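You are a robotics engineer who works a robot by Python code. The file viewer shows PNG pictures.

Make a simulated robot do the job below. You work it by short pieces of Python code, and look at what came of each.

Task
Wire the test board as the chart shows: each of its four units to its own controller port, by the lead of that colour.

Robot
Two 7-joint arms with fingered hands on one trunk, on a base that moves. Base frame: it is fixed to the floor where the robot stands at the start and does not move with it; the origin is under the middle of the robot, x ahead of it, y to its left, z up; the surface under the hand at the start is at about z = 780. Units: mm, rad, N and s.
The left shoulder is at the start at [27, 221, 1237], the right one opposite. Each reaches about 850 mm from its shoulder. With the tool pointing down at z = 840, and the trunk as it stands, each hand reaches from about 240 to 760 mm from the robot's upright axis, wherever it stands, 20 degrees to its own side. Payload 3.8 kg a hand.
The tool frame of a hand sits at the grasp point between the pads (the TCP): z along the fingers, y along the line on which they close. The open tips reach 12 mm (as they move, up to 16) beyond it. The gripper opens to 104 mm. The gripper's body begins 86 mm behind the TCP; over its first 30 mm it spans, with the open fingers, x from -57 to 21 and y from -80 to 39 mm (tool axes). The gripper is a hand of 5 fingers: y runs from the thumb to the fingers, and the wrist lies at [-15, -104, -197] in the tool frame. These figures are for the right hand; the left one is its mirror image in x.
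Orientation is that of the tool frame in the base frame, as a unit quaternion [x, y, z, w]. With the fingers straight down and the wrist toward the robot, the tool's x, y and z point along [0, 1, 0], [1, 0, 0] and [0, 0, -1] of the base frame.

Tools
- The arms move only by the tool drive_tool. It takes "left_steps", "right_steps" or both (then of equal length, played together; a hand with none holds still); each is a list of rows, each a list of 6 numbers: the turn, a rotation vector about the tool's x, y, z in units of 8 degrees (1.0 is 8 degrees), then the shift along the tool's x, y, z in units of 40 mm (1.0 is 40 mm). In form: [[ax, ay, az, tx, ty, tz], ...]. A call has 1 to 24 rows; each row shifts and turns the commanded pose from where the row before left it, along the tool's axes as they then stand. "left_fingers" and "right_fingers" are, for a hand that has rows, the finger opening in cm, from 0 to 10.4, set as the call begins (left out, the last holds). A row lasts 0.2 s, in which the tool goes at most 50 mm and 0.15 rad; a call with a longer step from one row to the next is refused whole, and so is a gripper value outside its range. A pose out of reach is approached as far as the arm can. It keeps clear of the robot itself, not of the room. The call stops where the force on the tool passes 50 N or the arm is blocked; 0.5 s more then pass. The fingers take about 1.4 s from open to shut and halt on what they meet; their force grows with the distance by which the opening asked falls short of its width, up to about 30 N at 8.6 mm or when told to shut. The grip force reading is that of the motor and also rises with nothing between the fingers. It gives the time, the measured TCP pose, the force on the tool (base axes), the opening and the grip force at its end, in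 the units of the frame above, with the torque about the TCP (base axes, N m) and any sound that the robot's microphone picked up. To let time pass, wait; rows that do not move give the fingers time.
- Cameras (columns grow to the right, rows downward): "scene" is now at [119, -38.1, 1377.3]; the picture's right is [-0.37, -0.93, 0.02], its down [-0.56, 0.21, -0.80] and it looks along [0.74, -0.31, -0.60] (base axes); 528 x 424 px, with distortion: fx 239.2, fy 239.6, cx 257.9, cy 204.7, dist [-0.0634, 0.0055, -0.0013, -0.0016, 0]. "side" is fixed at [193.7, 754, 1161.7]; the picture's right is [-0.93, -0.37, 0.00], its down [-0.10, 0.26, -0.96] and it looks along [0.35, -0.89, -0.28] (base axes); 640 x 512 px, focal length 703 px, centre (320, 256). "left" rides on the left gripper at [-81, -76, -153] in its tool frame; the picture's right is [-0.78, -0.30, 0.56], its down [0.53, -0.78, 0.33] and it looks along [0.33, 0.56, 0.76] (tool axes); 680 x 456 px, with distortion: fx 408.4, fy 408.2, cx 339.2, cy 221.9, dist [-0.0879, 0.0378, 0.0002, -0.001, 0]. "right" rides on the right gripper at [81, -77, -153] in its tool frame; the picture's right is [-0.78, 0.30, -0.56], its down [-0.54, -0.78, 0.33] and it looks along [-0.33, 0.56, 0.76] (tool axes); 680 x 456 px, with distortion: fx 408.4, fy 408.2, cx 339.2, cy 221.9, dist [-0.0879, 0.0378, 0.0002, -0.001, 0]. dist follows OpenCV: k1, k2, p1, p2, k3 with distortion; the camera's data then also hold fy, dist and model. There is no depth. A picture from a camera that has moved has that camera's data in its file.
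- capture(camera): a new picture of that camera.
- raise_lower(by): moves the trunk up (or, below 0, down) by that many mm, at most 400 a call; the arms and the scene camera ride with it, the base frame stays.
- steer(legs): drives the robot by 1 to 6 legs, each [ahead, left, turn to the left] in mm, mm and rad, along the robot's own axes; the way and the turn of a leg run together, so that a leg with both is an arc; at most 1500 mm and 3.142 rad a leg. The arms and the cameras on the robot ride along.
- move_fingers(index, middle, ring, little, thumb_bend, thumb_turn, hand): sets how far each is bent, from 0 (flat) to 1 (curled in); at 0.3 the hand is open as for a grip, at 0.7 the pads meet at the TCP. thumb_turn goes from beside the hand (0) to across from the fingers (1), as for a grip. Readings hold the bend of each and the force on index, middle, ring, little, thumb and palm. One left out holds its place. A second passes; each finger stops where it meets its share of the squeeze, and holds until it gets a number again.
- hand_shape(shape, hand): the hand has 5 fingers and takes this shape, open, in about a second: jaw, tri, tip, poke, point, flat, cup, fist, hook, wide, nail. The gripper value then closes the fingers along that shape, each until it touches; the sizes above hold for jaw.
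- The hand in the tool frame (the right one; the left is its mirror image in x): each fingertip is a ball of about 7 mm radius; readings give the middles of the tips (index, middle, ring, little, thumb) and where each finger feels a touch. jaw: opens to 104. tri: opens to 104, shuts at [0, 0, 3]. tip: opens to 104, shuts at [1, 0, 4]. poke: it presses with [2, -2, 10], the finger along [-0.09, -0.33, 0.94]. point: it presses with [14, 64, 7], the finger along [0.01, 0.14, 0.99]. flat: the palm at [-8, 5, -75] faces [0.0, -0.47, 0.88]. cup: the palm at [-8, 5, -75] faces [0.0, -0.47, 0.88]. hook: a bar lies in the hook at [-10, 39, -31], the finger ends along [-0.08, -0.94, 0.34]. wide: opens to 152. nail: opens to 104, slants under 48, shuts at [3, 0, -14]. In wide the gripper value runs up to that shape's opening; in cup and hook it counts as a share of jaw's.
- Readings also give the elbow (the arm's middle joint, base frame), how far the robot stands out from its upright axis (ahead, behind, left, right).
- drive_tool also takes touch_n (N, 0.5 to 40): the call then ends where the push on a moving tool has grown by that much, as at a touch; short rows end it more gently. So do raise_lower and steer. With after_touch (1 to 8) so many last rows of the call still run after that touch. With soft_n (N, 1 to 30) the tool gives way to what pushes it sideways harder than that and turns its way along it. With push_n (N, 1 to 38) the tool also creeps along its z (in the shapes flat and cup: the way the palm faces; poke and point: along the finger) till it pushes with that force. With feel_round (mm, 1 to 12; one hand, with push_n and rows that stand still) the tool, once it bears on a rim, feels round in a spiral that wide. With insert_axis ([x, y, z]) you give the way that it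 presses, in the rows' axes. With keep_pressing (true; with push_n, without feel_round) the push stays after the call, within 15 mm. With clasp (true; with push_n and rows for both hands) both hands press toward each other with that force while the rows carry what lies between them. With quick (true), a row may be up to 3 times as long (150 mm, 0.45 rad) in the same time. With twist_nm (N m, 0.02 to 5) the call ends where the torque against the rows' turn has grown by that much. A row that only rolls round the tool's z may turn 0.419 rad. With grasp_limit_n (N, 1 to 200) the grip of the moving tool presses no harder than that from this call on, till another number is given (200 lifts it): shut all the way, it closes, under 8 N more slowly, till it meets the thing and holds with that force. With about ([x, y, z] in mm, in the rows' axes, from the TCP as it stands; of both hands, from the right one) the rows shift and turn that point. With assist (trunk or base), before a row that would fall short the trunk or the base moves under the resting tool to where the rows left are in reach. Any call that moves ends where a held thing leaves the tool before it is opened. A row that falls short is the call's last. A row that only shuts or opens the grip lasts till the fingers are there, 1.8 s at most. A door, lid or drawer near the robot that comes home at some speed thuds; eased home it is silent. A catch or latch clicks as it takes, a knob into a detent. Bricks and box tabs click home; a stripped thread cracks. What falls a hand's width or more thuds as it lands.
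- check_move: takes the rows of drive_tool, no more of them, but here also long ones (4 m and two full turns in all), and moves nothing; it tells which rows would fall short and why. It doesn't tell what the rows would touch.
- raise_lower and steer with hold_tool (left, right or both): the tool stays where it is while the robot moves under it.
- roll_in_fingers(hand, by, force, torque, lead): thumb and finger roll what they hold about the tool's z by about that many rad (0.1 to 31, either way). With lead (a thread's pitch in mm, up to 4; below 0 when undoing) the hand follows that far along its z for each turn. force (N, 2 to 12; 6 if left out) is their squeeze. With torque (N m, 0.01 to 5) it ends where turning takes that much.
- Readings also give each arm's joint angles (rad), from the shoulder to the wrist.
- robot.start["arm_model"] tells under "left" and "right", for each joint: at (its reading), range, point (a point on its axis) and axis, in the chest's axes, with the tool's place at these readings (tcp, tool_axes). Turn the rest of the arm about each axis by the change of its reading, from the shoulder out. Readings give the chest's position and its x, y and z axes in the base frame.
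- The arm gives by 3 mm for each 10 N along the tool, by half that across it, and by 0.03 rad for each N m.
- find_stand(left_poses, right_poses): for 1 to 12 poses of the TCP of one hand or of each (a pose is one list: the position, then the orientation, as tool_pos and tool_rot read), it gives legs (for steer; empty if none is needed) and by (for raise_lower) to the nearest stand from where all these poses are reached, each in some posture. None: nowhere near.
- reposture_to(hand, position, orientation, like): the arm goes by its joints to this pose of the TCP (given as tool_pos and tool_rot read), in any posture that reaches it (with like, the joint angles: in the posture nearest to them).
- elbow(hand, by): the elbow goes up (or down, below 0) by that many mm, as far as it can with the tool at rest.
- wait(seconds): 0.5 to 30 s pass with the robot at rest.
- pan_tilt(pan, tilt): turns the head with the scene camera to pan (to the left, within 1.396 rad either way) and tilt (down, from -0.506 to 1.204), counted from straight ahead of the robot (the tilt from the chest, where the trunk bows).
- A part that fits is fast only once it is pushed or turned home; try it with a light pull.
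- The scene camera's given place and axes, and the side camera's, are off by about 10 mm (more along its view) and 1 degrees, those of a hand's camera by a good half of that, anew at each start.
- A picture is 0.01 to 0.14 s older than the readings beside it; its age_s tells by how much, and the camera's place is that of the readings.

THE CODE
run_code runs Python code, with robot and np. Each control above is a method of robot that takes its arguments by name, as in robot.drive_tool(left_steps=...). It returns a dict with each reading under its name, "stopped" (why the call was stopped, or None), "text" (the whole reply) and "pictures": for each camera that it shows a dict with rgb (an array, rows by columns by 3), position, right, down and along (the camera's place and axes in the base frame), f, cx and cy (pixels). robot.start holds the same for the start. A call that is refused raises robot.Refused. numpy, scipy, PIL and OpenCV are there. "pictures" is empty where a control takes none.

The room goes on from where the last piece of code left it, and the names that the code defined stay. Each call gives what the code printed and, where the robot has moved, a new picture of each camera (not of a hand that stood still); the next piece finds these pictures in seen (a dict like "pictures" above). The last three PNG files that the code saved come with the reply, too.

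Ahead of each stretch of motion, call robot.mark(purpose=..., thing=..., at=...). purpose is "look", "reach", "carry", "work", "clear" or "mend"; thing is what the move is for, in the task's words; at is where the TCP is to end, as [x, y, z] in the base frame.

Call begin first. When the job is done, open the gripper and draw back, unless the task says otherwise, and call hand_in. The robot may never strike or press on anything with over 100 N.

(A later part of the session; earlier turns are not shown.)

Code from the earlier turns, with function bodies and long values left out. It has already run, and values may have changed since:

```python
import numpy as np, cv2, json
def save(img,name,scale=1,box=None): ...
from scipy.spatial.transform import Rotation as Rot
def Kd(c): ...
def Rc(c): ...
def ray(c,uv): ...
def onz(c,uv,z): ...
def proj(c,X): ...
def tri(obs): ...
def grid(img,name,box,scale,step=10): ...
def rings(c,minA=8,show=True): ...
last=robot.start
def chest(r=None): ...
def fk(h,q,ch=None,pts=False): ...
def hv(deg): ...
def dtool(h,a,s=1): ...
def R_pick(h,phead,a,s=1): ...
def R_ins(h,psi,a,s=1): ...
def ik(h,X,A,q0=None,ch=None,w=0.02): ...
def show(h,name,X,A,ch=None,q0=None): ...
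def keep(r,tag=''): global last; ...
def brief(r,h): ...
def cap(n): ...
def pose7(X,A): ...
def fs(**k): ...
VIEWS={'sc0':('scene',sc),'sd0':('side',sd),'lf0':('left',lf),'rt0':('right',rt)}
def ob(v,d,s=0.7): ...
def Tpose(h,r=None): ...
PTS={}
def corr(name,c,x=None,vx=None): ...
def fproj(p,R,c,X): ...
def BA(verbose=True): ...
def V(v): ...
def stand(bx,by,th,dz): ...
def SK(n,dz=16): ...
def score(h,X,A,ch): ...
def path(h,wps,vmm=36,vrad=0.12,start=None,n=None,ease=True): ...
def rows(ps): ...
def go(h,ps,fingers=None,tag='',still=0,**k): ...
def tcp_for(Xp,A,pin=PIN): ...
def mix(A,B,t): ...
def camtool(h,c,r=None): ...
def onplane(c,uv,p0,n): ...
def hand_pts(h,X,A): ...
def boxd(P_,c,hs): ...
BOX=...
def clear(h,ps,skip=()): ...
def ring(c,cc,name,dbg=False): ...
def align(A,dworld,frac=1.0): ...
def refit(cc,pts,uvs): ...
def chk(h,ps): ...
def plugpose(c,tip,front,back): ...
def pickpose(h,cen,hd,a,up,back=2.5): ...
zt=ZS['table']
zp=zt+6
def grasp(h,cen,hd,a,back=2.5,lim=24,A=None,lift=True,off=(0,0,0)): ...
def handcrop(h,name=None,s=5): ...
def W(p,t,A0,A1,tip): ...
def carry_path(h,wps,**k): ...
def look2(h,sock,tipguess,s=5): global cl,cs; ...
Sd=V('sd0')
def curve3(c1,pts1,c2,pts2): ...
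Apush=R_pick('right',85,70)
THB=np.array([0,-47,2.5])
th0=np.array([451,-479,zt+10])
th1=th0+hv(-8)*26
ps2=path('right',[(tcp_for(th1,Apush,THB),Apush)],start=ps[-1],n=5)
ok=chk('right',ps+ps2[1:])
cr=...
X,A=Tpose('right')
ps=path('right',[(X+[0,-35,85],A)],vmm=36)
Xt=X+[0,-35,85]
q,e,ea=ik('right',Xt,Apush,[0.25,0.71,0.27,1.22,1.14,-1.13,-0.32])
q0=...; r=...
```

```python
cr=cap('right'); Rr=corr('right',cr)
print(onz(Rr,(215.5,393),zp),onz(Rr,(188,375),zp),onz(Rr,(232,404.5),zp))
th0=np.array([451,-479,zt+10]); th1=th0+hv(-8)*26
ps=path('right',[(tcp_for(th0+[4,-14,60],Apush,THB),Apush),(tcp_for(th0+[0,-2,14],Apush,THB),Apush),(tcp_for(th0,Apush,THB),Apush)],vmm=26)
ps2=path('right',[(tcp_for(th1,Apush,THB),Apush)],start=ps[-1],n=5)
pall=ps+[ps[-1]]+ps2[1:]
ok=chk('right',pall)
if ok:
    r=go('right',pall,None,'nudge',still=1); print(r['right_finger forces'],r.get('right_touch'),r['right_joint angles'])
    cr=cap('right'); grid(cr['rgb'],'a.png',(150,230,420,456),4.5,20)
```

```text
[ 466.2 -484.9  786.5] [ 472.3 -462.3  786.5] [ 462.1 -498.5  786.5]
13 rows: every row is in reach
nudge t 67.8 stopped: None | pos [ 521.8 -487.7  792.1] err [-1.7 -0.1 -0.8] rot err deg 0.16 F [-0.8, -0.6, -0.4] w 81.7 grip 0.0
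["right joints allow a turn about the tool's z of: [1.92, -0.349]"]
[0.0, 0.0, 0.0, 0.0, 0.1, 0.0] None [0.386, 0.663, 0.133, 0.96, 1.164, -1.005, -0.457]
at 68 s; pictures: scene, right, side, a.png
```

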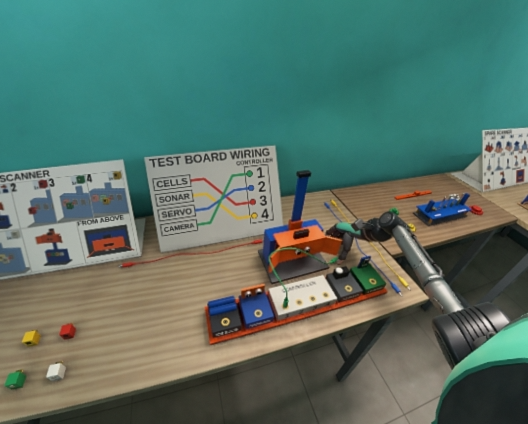

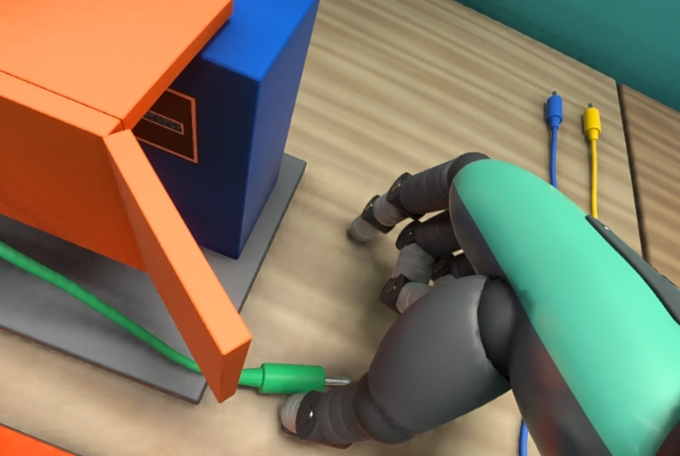

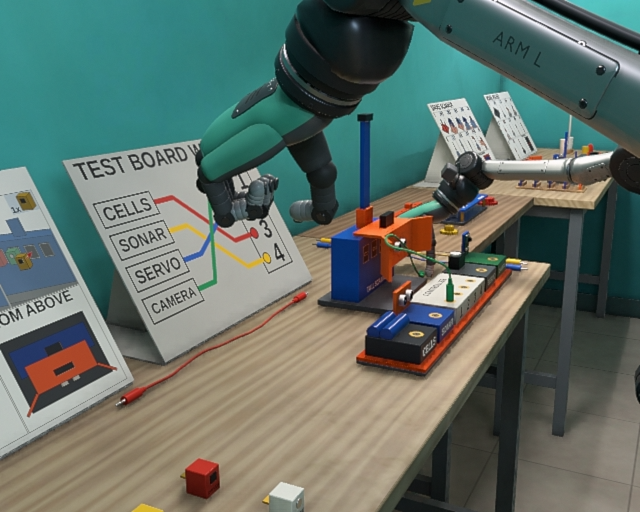

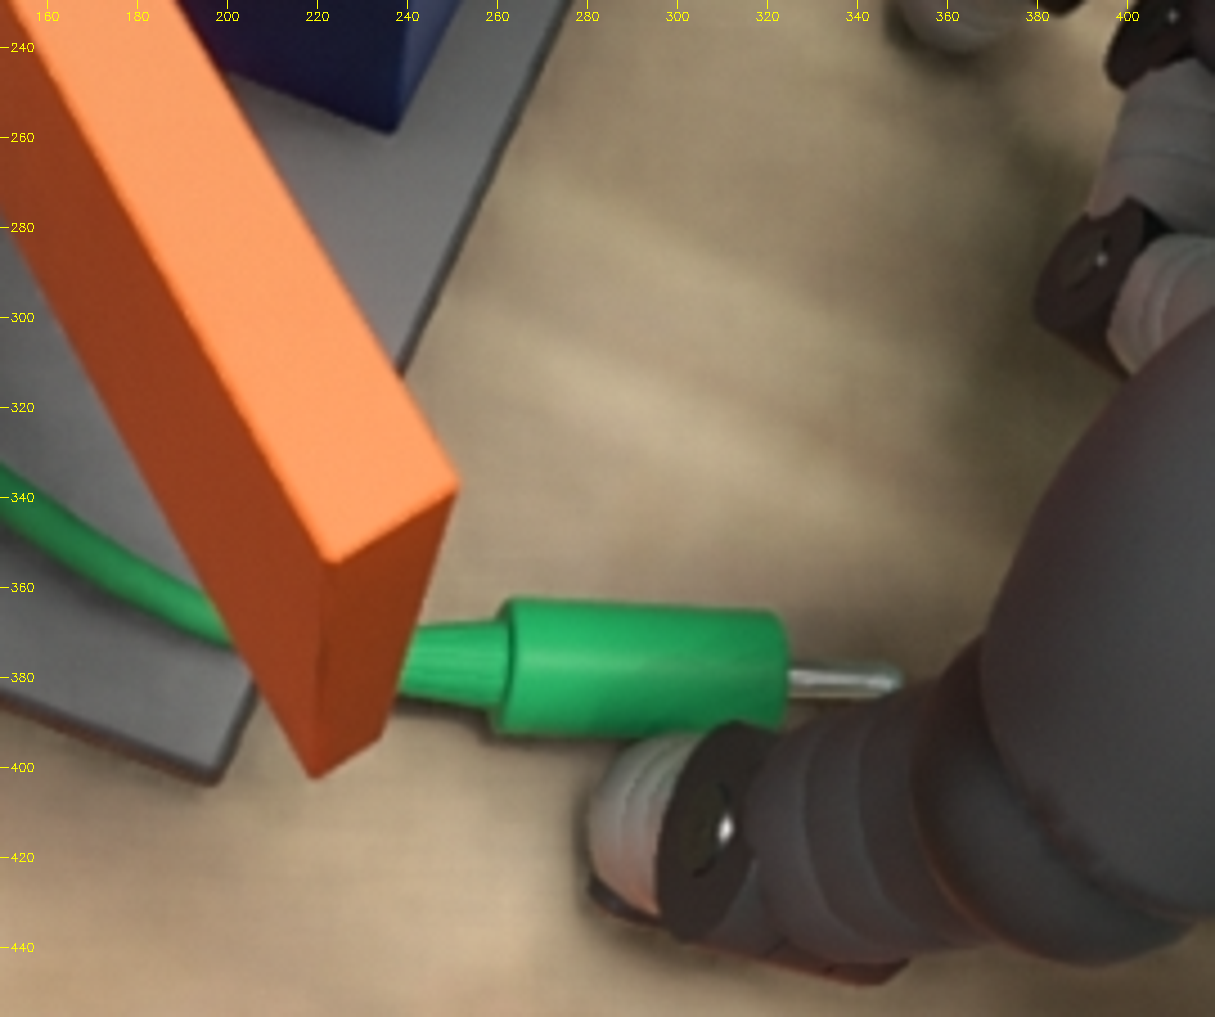

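```python
Rr=corr('right',cr)
gP,hgP=plugpose(Rr,(350,381),(322.5,379.5),(261.5,377.3))
print('wing',onz(Rr,(223,354),902),onz(Rr,(251,338),902))
def wingd(Q):
    p0=np.array([467.5,-453.5]); p1=np.array([496,-421]); u=p1-p0; t=np.clip((Q[:,:2]-p0)@u/(u@u),0,1)
    dxy=np.maximum(np.linalg.norm(Q[:,:2]-p0-np.outer(t,u),axis=1)-2,0); dz=np.maximum(np.maximum(840-Q[:,2],Q[:,2]-903),0)
    return np.hypot(dxy,dz)
BOX['scanhead']=((525,-343,872),(25,79,31)); BOX['scanbase']=((540,-352,784),(66,95,4.5))
for aa in (70,65,60):
  for yaw in (0,-8):
    Xg,Ag=pickpose('right',gP,hgP+180+yaw,aa,0,back=0)
    Q,rr=hand_pts('right',Xg,Ag); d=wingd(Q)-rr
    print(aa,yaw,'wing',d.min().round(),d.argmin(),end=' '); clear('right',[(Xg,Ag)],skip=('wingR','table'))
```

```text
tip [ 494.4 -499.2  786.5] front [ 491.7 -487.3  786.5] back [ 485.5 -462.3  786.5] centre [ 488.4 -474.   786.5] heading -76.4
wing [ 466.4 -451.2  902. ] [ 469.8 -454.2  902. ]
70 0 wing 28.0 7 {'board': (11, 0, 6), 'pcb': (13, 0, 16), 'scanbase': (16, 0, 1), 'plate': (9, 0, 5)}
70 -8 wing 25.0 7 {'board': (9, 0, 6), 'pcb': (7, 0, 16), 'scanbase': (19, 0, 1), 'plate': (7, 0, 5)}
65 0 wing 34.0 7 {'board': (12, 0, 6), 'pcb': (15, 0, 16), 'scanbase': (17, 0, 1), 'plate': (9, 0, 5)}
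65 -8 wing 31.0 7 {'board': (9, 0, 6), 'pcb': (7, 0, 16), 'scanbase': (20, 0, 0), 'plate': (7, 0, 5)}
60 0 wing 40.0 7 {'board': (13, 0, 6), 'pcb': (18, 0, 6), 'scanbase': (18, 0, 1), 'plate': (9, 0, 5)}
60 -8 wing 36.0 7 {'board': (10, 0, 6), 'pcb': (9, 0, 16), 'scanbase': (20, 0, 0), 'plate': (7, 0, 5)}
at 68 s; pictures: none, as the robot has not moved
```

```python
aa=76
Xg,Ag=pickpose('right',gP,hgP+180,aa,18,back=0)
X,A=Tpose('right')
ps=[(X,A)]+path('right',[(X+[-20,6,16],mix(A,Ag,0.55)),(Xg,Ag)],start=(X+[-7,0,12],mix(A,Ag,0.1)),n=4)
print([round(float((wingd(hand_pts('right',*p)[0])-hand_pts('right',*p)[1]).min())) for p in ps])
if chk('right',ps):
    r=go('right',ps,2.4,'pre gP',still=1); print(r['right_finger forces'])
    cr=handcrop('right','a.png')
```

```text
[30, 30, 27, 25, 24, 22]
5 rows: every row is in reach
pre gP t 69.5 stopped: None | pos [ 490.9 -471.9  792.6] err [1.9 0.3 1.3] rot err deg 0.33 F [-0.7, 0.1, -0.9] w 25.4 grip 0.1
["right joints allow a turn about the tool's z of: [2.443, -0.524]"]
[0.1, 0.1, 0.0, 0.0, 0.0, 0.1]
at 69 s; pictures: scene, right, side, a.png
```

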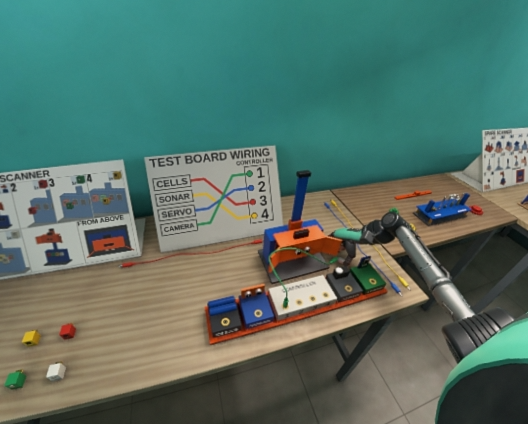

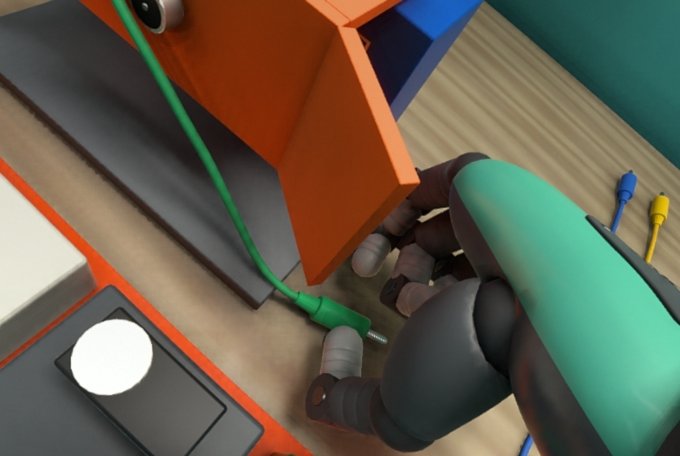

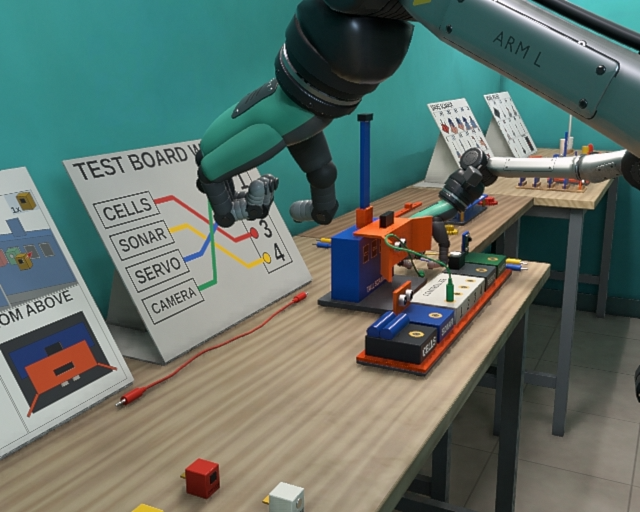

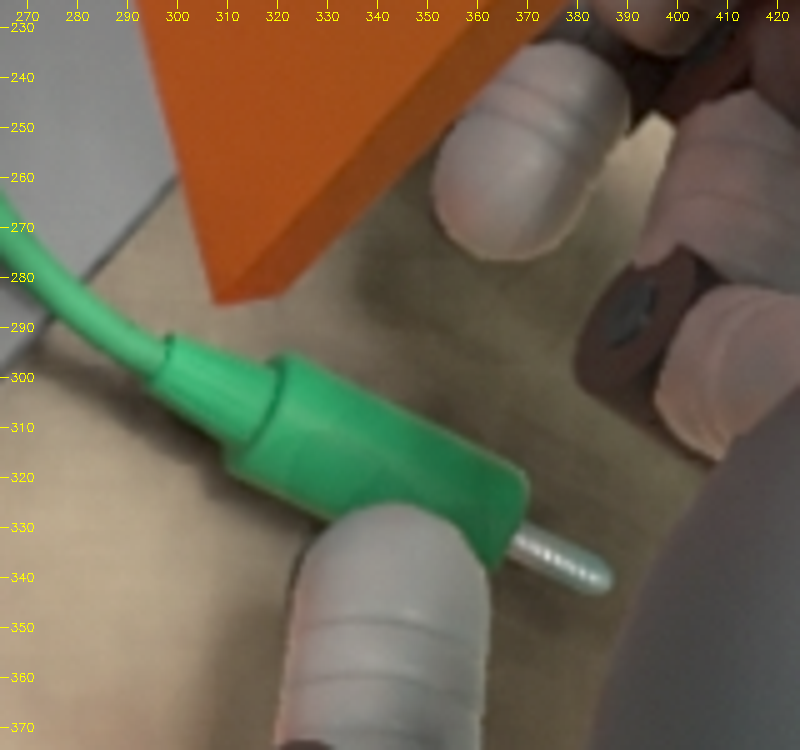

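```python
Rr=corr('right',cr)
gP,hgP=plugpose(Rr,(387,341),(364,329),(316,307.5))
r=grasp('right',gP,hgP+180,aa,back=0,lim=20)
cr=handcrop('right','a.png')
```

```text
tip [ 493.6 -499.5  786.5] front [ 491.4 -487.1  786.5] back [ 485.4 -462.8  786.5] centre [ 488.2 -474.2  786.5] heading -77.4
down t 70.6 stopped: None | pos [ 488.6 -471.4  775.7] err [-0.2  1.   0.4] rot err deg 0.27 F [0.3, -0.2, -0.7] w 23.7 grip 0.1
["right joints allow a turn about the tool's z of: [2.443, -0.349]"]
press F [-0.6, 0.3, 2.6] [0.2, 0.1, 0.0, 0.0, 3.1, 0.1] tips [array([ 505.9, -468.3,  787.4]), array([ 469. , -477.1,  788.3])] [None, None, None, None, [-1.2, -21.3, -7.1]]
shut None w 7.2 [12.5, 0.0, 0.0, 0.0, 10.6, 0.0] [0.7, 1.1, 2.3] [4.7, 8.7, -13.3] [3.5, -13.0, -15.3] [[2.1, 5.7, -13.6], None, None, None, [3.6, -6.5, -15.0]]
at 73 s; pictures: scene, right, side, a.png
```

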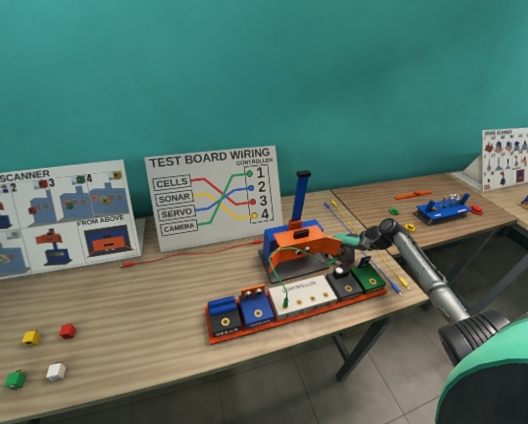

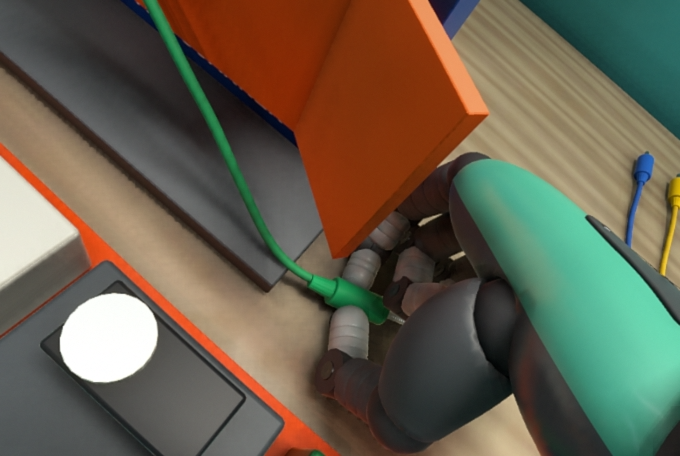

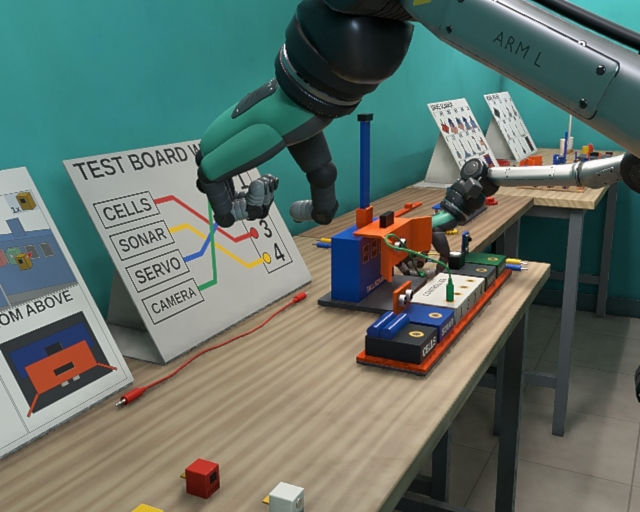

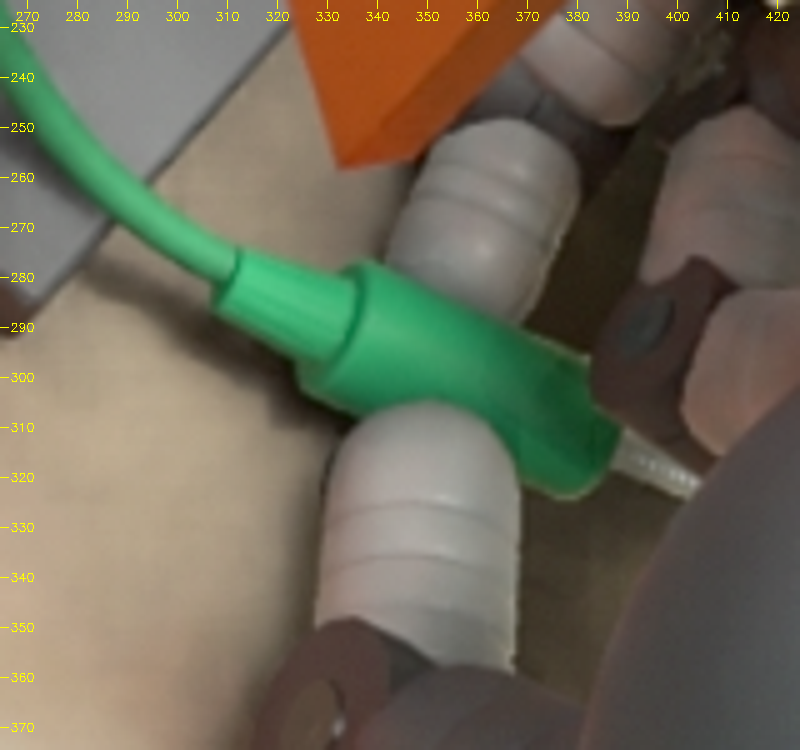

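```python
X,A=Tpose('right'); PP=np.array([4,-2,-14.])
A1=R_pick('right',88,76); A2=R_pick('right',85,85)
wps=[(tcp_for(p,M,PP),M) for p,M in [([472,-480,826],mix(A,A1,0.6)),([458,-478,860],A1),([447,-478,895],A1),([432,-462,935],mix(A1,A2,0.5))]]
ps=[(X,A),(X+[0,0,7],A)]+path('right',wps,start=(X+[-3,-2,17],A),vmm=20)
print([round(float((wingd(hand_pts('right',*p)[0])-hand_pts('right',*p)[1]).min())) for p in ps]); clear('right',ps,skip=('wingR','table'))
if chk('right',ps):
    robot.mark(purpose='mend',thing='green lead, dropped plug to open table',at=[470,30,790])
    r=go('right',ps,None,'lift gP'); print(r['right_finger forces'],r['right_joint angles'])
    grid(cap('side')['rgb'],'b.png',(345,175,495,315),7)
```

```text
[22, 22, 24, 28, 23, 17, 16, 16, 16, 19, 27, 32]
{'board': (4, 4, 5), 'servo': (24, 5, 5), 'pcb': (-2, 5, 6), 'scanbase': (15, 0, 1), 'plate': (7, 0, 5)}
11 rows: every row is in reach
lift gP t 75.8 stopped: None | pos [ 433.2 -462.9  919.1] err [-0.7  0.9 -1.4] rot err deg 0.61 F [0.2, 0.1, -0.3] w 5.2 grip 9.3
["right joints allow a turn about the tool's z of: [1.571, -2.793]"]
[10.3, 0.0, 0.0, 0.1, 10.3, 0.0] [-0.169, 0.799, 0.459, 1.815, 1.037, -1.199, -0.019]
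at 76 s; pictures: scene, right, side, b.png
```

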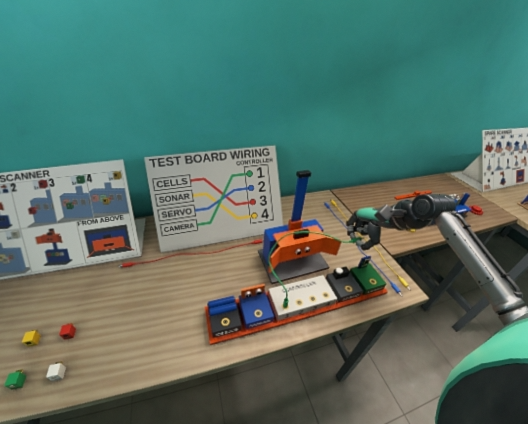

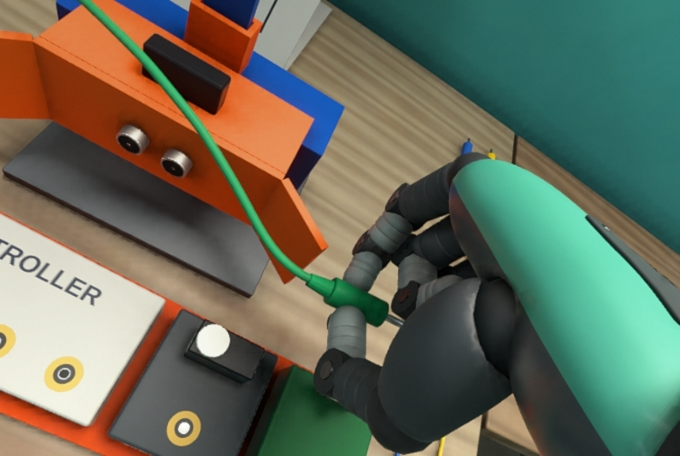

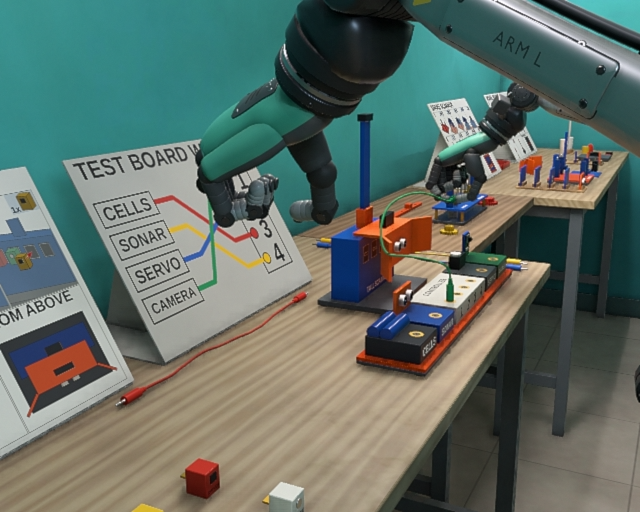

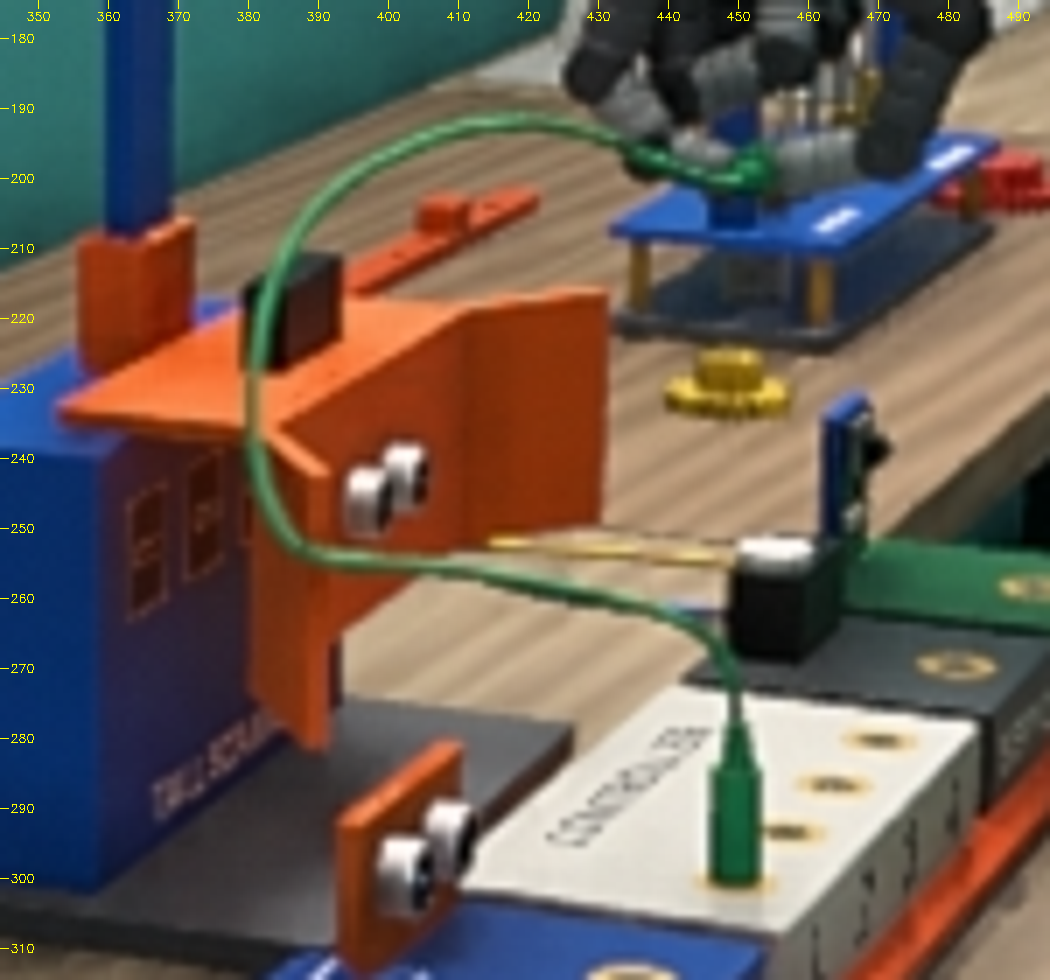

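```python
X,A=Tpose('right')
def Rv(psi,aa=82): return R_pick('right',psi+90,aa)
wps=[(tcp_for(p,M,PP),M) for p,M in [([385,-385,1020],Rv(-10,85)),([370,-250,1055],Rv(-25,85)),([400,-100,1020],Rv(-50)),([445,-10,920],Rv(-80))]]
ps=path('right',wps,vmm=32,vrad=0.12)
pl=path('right',[(tcp_for([470,25,815],Rv(-100,80),PP),Rv(-100,80)),(tcp_for([470,28,789],Rv(-100,80),PP),Rv(-100,80))],start=ps[-1],vmm=25)
clear('right',ps+pl[1:])
ok=chk('right',ps); chk('right',ps+pl[1:])
```

```text
{'table': (-1, 26, 5)}
19 rows: right hand would fall short: row 8, 9, 10, 11, 12, 13 (row 8: joint 4 at its end (1 is at the shoulder); short by 21.0 mm and 0.035 rad; another posture of the arm reaches the last pose; with assist the robot looks for a place from which the rows are in reach)
26 rows: right hand would fall short: row 4, 5, 6 (row 4: joint 4 at its end (1 is at the shoulder); short by 19.0 mm and 0.035 rad; another posture of the arm reaches the last pose; with assist the robot looks for a place from which the rows are in reach)
at 76 s; pictures: scene, side
```

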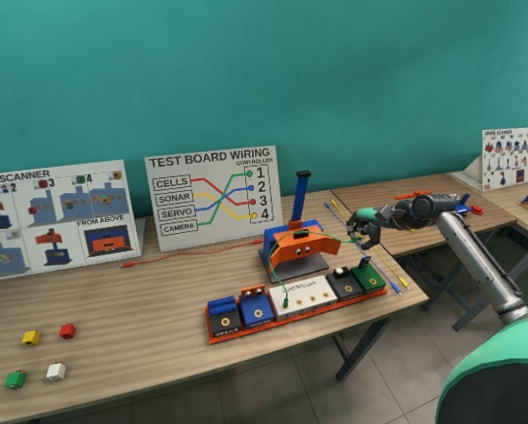

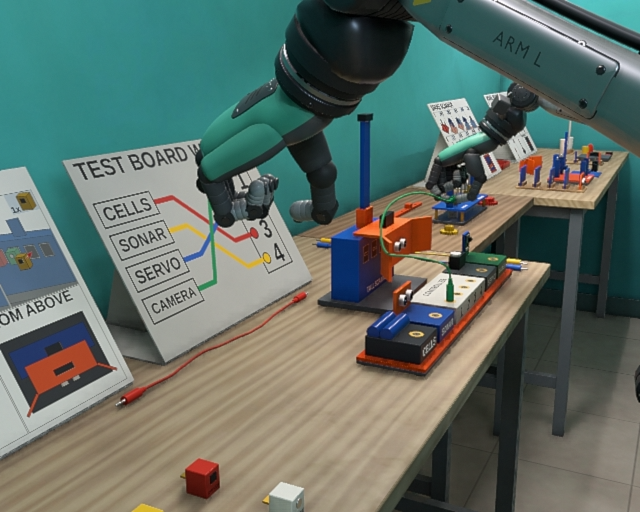

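```python
wps=[(tcp_for(p,M,PP),M) for p,M in [([420,-385,1010],Rv(-12,82)),([428,-250,1045],Rv(-30,82)),([435,-100,1010],Rv(-52)),([450,-10,920],Rv(-80))]]
ps=path('right',wps,vmm=32,vrad=0.12)
clear('right',ps)
if chk('right',ps):
    r=go('right',ps,None,'carry gP'); print(r['right_finger forces'],r['right_joint angles'])
    grid(cap('side')['rgb'],'b.png',(250,150,510,390),4,20)
```

```text
{}
18 rows: every row is in reach
carry gP t 80.0 stopped: None | pos [445.9 -14.  907. ] err [-2.5 -1.7  1.4] rot err deg 0.43 F [0.3, 0.6, -0.6] w 5.2 grip 8.5
["right joints allow a turn about the tool's z of: [0.175, -2.618]"]
[15.5, 0.0, 0.1, 0.1, 15.4, 0.0] [1.381, 0.143, -1.688, 1.529, 1.002, -1.979, 2.812]
at 80 s; pictures: scene, right, side, b.png
```

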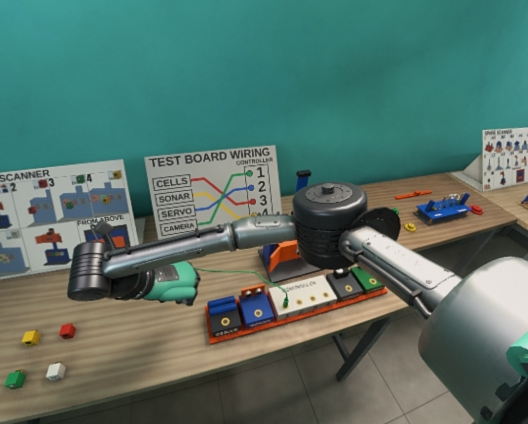

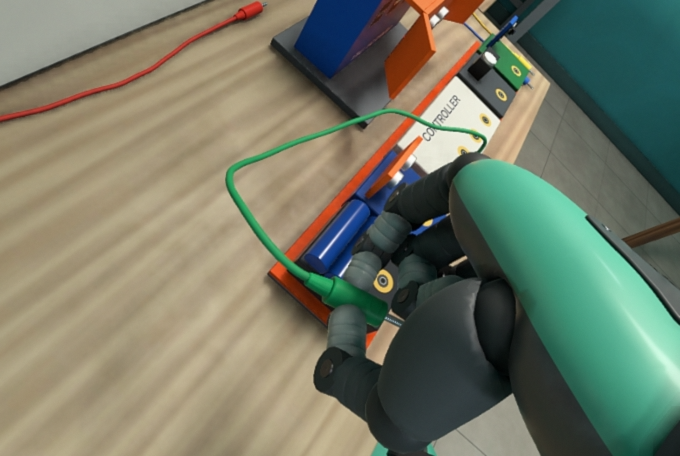

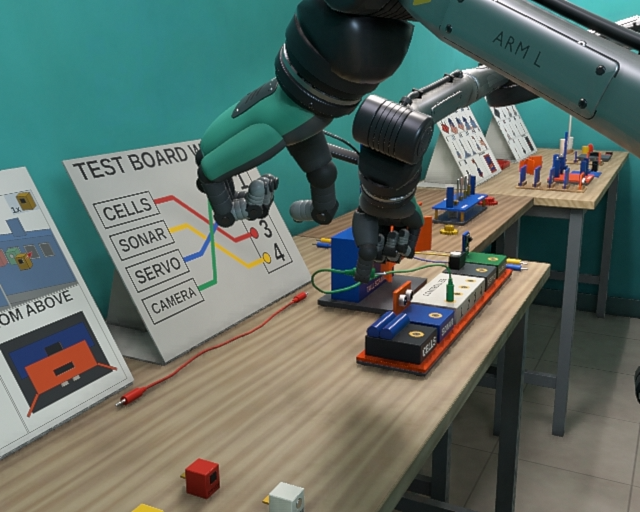

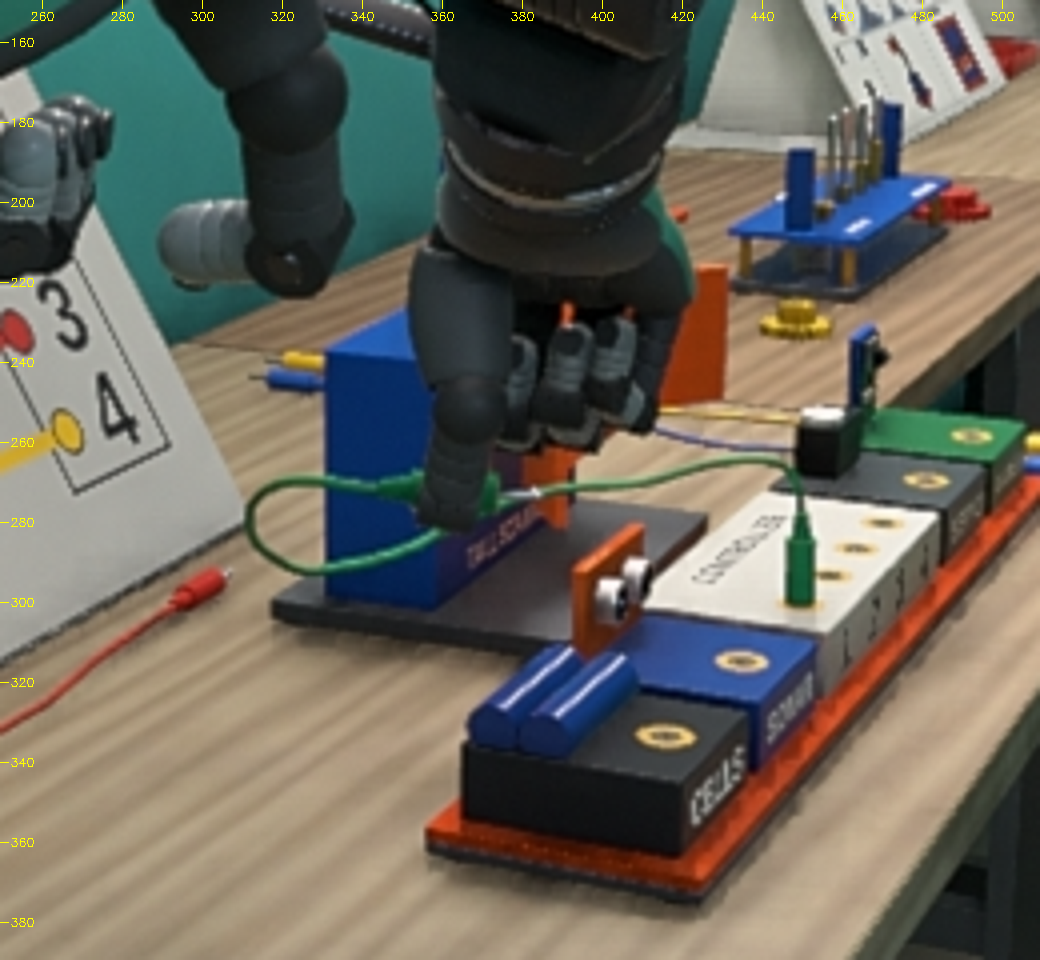

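```python
ch=chest()
for P_ in ([400,30],[430,40],[460,40]):
    out=[]
    for hd in (150,170,185):
        Xg,Ag=pickpose('right',P_+[zp],hd,62,0); s,q=score('right',Xg,Ag,ch); out.append((hd,round(float(s),2),np.round(q,1).tolist()))
    print(P_,out)
X,A=Tpose('right')
for P_,psi in (([410,40],-95),([410,40],-110),([440,40],-105),([440,50],-120)):
    M=Rv(psi,84)
    pl=path('right',[(tcp_for(P_+[830],mix(A,M,0.8),PP),mix(A,M,0.8)),(tcp_for(P_+[789],M,PP),M)],vmm=25)
    print(P_,psi,end=' '); chk('right',pl)
```

```text
[400, 30] [(150, 0.73, [0.5, 0.3, -0.8, 1.4, 1.3, -1.1, -0.4]), (170, 0.66, [0.7, 0.3, -1.0, 1.1, 1.5, -1.2, -0.8]), (185, 0.5, [0.9, 0.1, -1.2, 0.8, 1.7, -1.4, -1.0])]
[430, 40] [(150, 0.66, [0.6, 0.3, -0.8, 1.2, 1.3, -1.1, -0.5]), (170, 0.52, [0.8, 0.2, -1.0, 0.9, 1.6, -1.3, -0.9]), (185, 0.11, [1.0, -0.0, -1.2, 0.5, 1.7, -1.4, -1.2])]
[460, 40] [(150, 0.6, [0.7, 0.2, -0.8, 1.0, 1.4, -1.1, -0.6]), (170, 0.21, [1.0, 0.0, -1.0, 0.6, 1.6, -1.3, -1.0]), (185, -0.23, [1.1, -0.2, -1.2, 0.2, 1.8, -1.4, -1.3])]
[410, 40] -95 8 rows: every row is in reach
[410, 40] -110 8 rows: right hand would fall short: row 4, 5 (row 4: joint 6, 7 at its end (1 is at the shoulder); short by 8.0 mm and 0.035 rad; another posture of the arm reaches the last pose; with assist the robot looks for a place from which the rows are in reach)
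[440, 40] -105 7 rows: every row is in reach
[440, 50] -120 8 rows: right hand would fall short: row 7, 8 (row 7: the arm would meet the robot's body; short by 22.0 mm and 0.07 rad; the last pose is in reach with the trunk moved by -100.0 mm; with assist the robot looks for a place from which the rows are in reach)
at 81 s; pictures: scene, side
```

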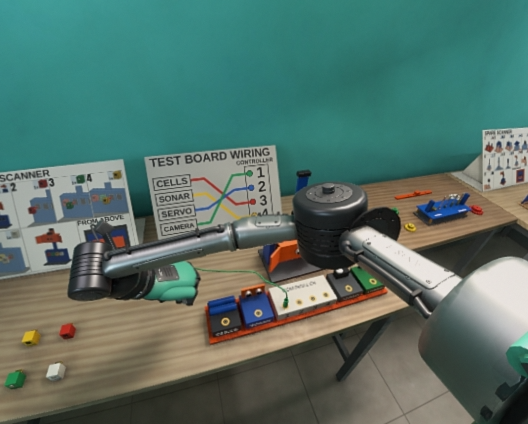

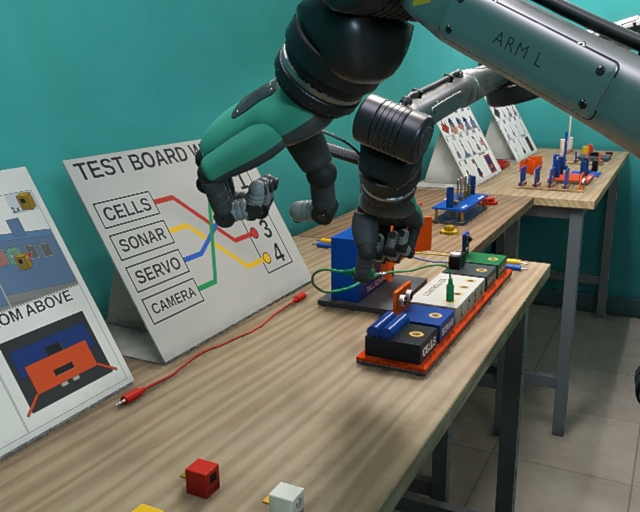

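```python
M=Rv(-105,82); P_=[440,32]
pl=path('right',[(tcp_for(P_+[830],mix(A,M,0.85),PP),mix(A,M,0.85)),(tcp_for(P_+[796],M,PP),M)],vmm=25)
pl+=[(tcp_for(P_+[791],M,PP),M),(tcp_for(P_+[788.3],M,PP),M)]
clear('right',pl)
if chk('right',pl):
    r=go('right',pl,None,'lay gP'); print(r['right_finger forces'],r['right_joint angles'])
    if not r['stopped']:
        X,A=Tpose('right')
        r=go('right',[(X,A)]*4+[(X+[0,0,8],A),(X+[0,0,26],A),(X+[0,0,45],A)],3.2,'let go')
        cr=cap('right'); grid(cr['rgb'],'a.png',(200,180,480,420),4,20)
        grid(cap('side')['rgb'],'b.png',(270,240,490,420),5,20)
```

```text
{'table': (-2, 9, 5)}
9 rows: every row is in reach
lay gP t 82.8 stopped: None | pos [440.   30.6 774.2] err [2.5 0.  0.3] rot err deg 0.27 F [-0.2, -0.5, 0.0] w 5.2 grip 9.2
["right joints allow a turn about the tool's z of: [0.175, -5.236]"]
[8.8, 0.0, 0.1, 0.1, 8.7, 0.1] [1.077, -0.283, -1.665, 0.691, 0.908, -1.827, 2.965]
let go t 85.5 stopped: None | pos [437.9  31.3 819.6] err [-2.1  0.7  0.4] rot err deg 0.16 F [-1.1, -0.2, 0.3] w 31.9 grip 0.0
["right joints allow a turn about the tool's z of: [0.0, -3.316]"]
at 86 s; pictures: scene, right, side, a.png, b.png
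```

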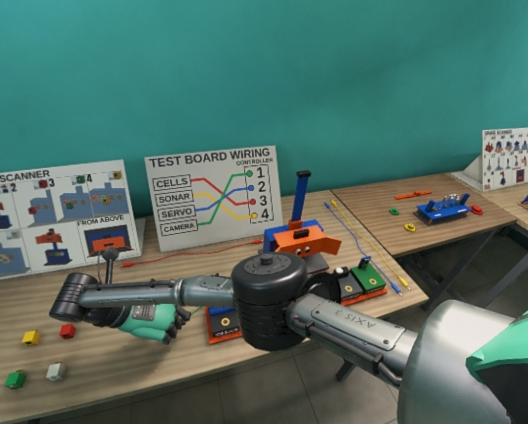

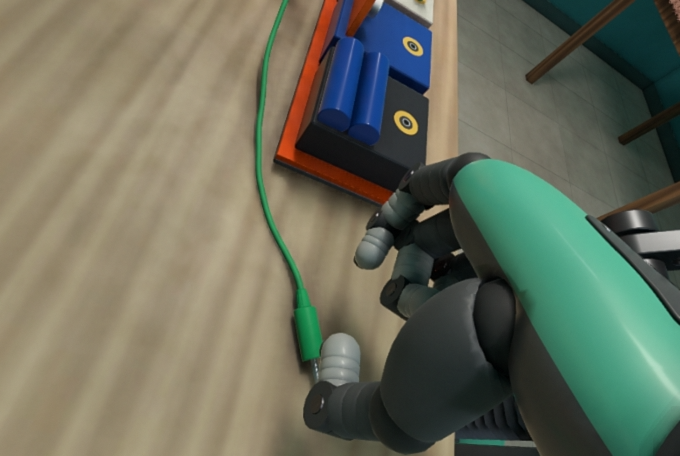

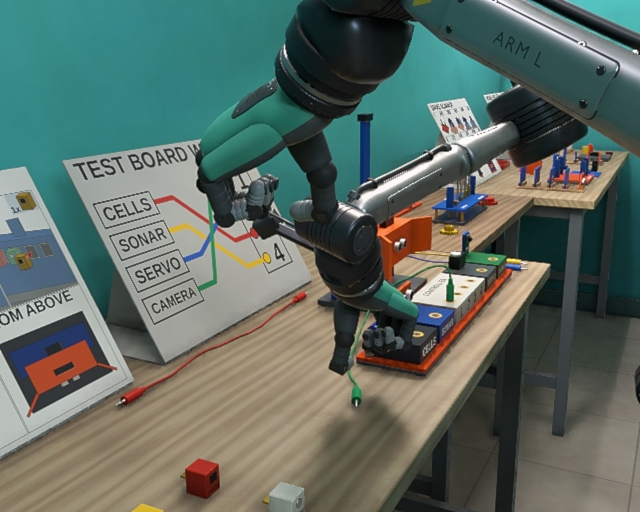

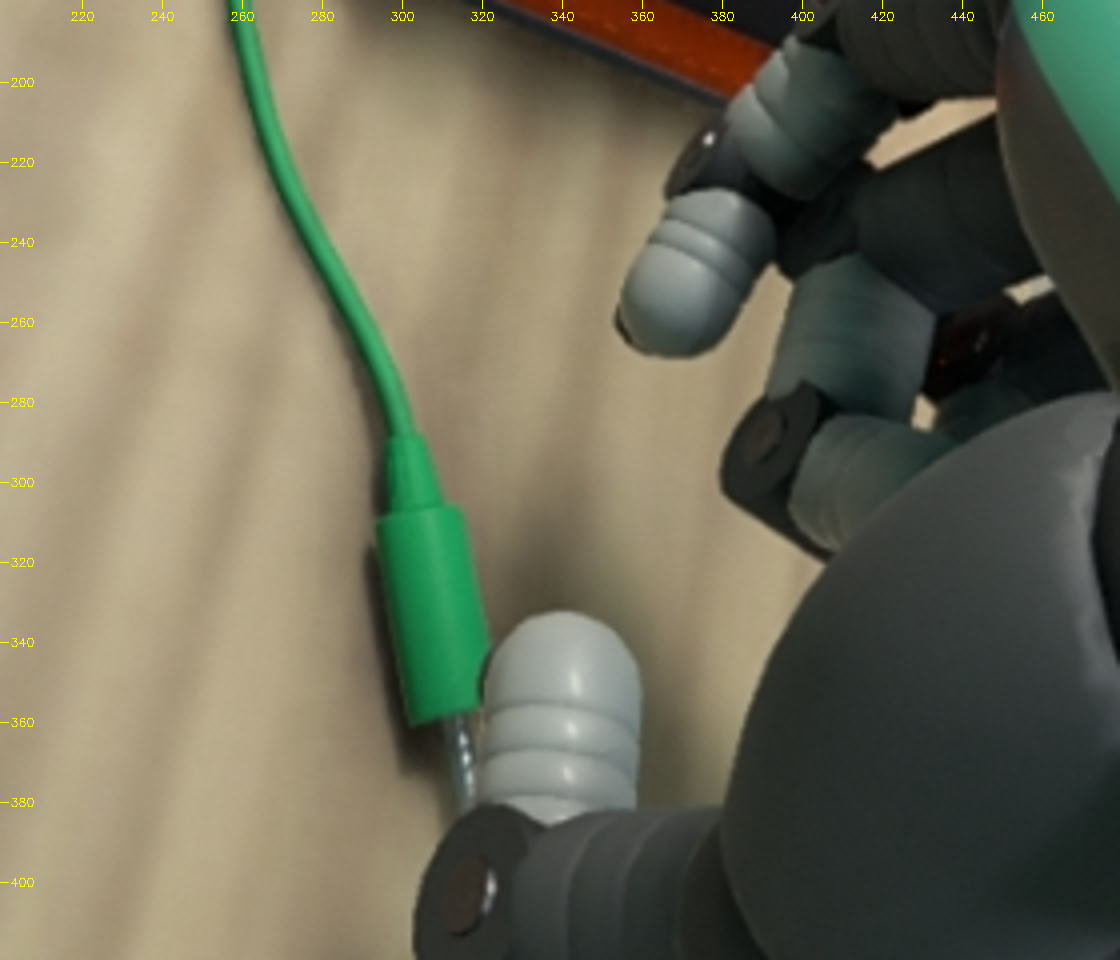

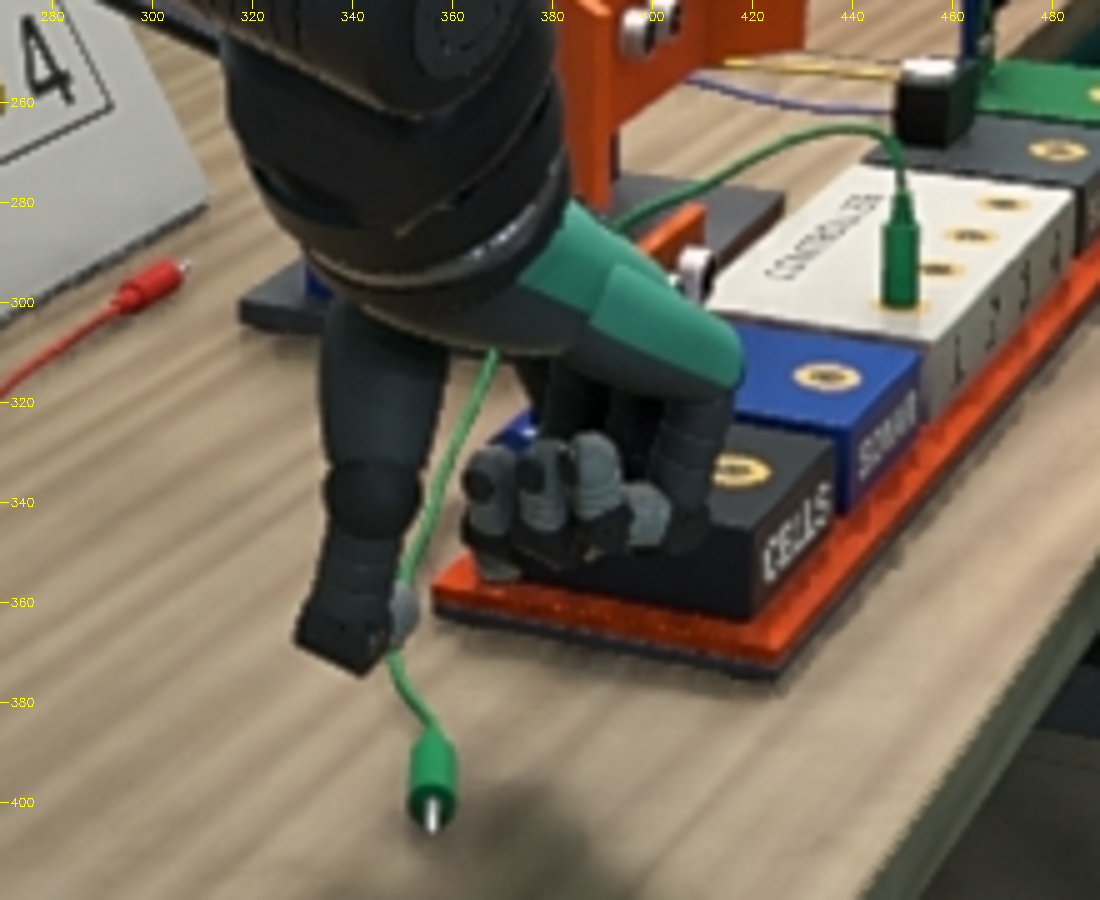

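```python
Rr=corr('right',cr)
gL,hgL=plugpose(Rr,(317.5,384),(311.5,355.5),(304.3,309)); g2_,h2_=plugpose(Sd,(356,406),(356,400),(356,389))
f_=onz(Rr,(311.5,355.5),zp); b_=onz(Rr,(304.3,309),zp); gL=(f_+b_)/2; hgL=np.degrees(np.arctan2(*(f_-b_)[[1,0]])); print(gL,hgL)
a=62
Xg,Ag=pickpose('right',gL,hgL,a,24)
X,A=Tpose('right')
ps=path('right',[(Xg+[0,0,35],mix(A,Ag,0.7)),(Xg,Ag)],vmm=30,vrad=0.14)
clear('right',ps); clear('right',[pickpose('right',gL,hgL,a,0)],skip=('table',))
if chk('right',ps):
    robot.mark(purpose='reach',thing='green lead, free plug',at=Xg.tolist())
    r=go('right',ps,2.4,'pre gL'); print(r['right_joint angles'],r['right_elbow'])
    cr=handcrop('right','a.png')
```

```text
tip [431.4  61.3 786.5] front [436.1  48.1 786.5] back [442.7  25.4 786.5] centre [439.5  36.2 786.5] heading 107.5
tip [430.2  64.1 786.5] front [435.1  50.  786.5] back [444.6  22.7 786.5] centre [439.6  37.  786.5] heading 109.1
[439.4  36.8 786.5] 106.2571206144829
{'table': (22, 17, 5)}
{'batt': (22, 0, 15)}
17 rows: every row is in reach
pre gL t 89.3 stopped: None | pos [439.1  39.8 798.1] err [-0.6  0.3  0. ] rot err deg 0.32 F [1.2, 0.8, 0.0] w 24.8 grip 0.0
["right joints allow a turn about the tool's z of: [2.793, -2.269]"]
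[1.358, 0.532, -2.065, 1.695, 0.272, -0.431, 1.967] [276.4, -345.8, 1154.9]
at 89 s; pictures: scene, right, side, a.png
```

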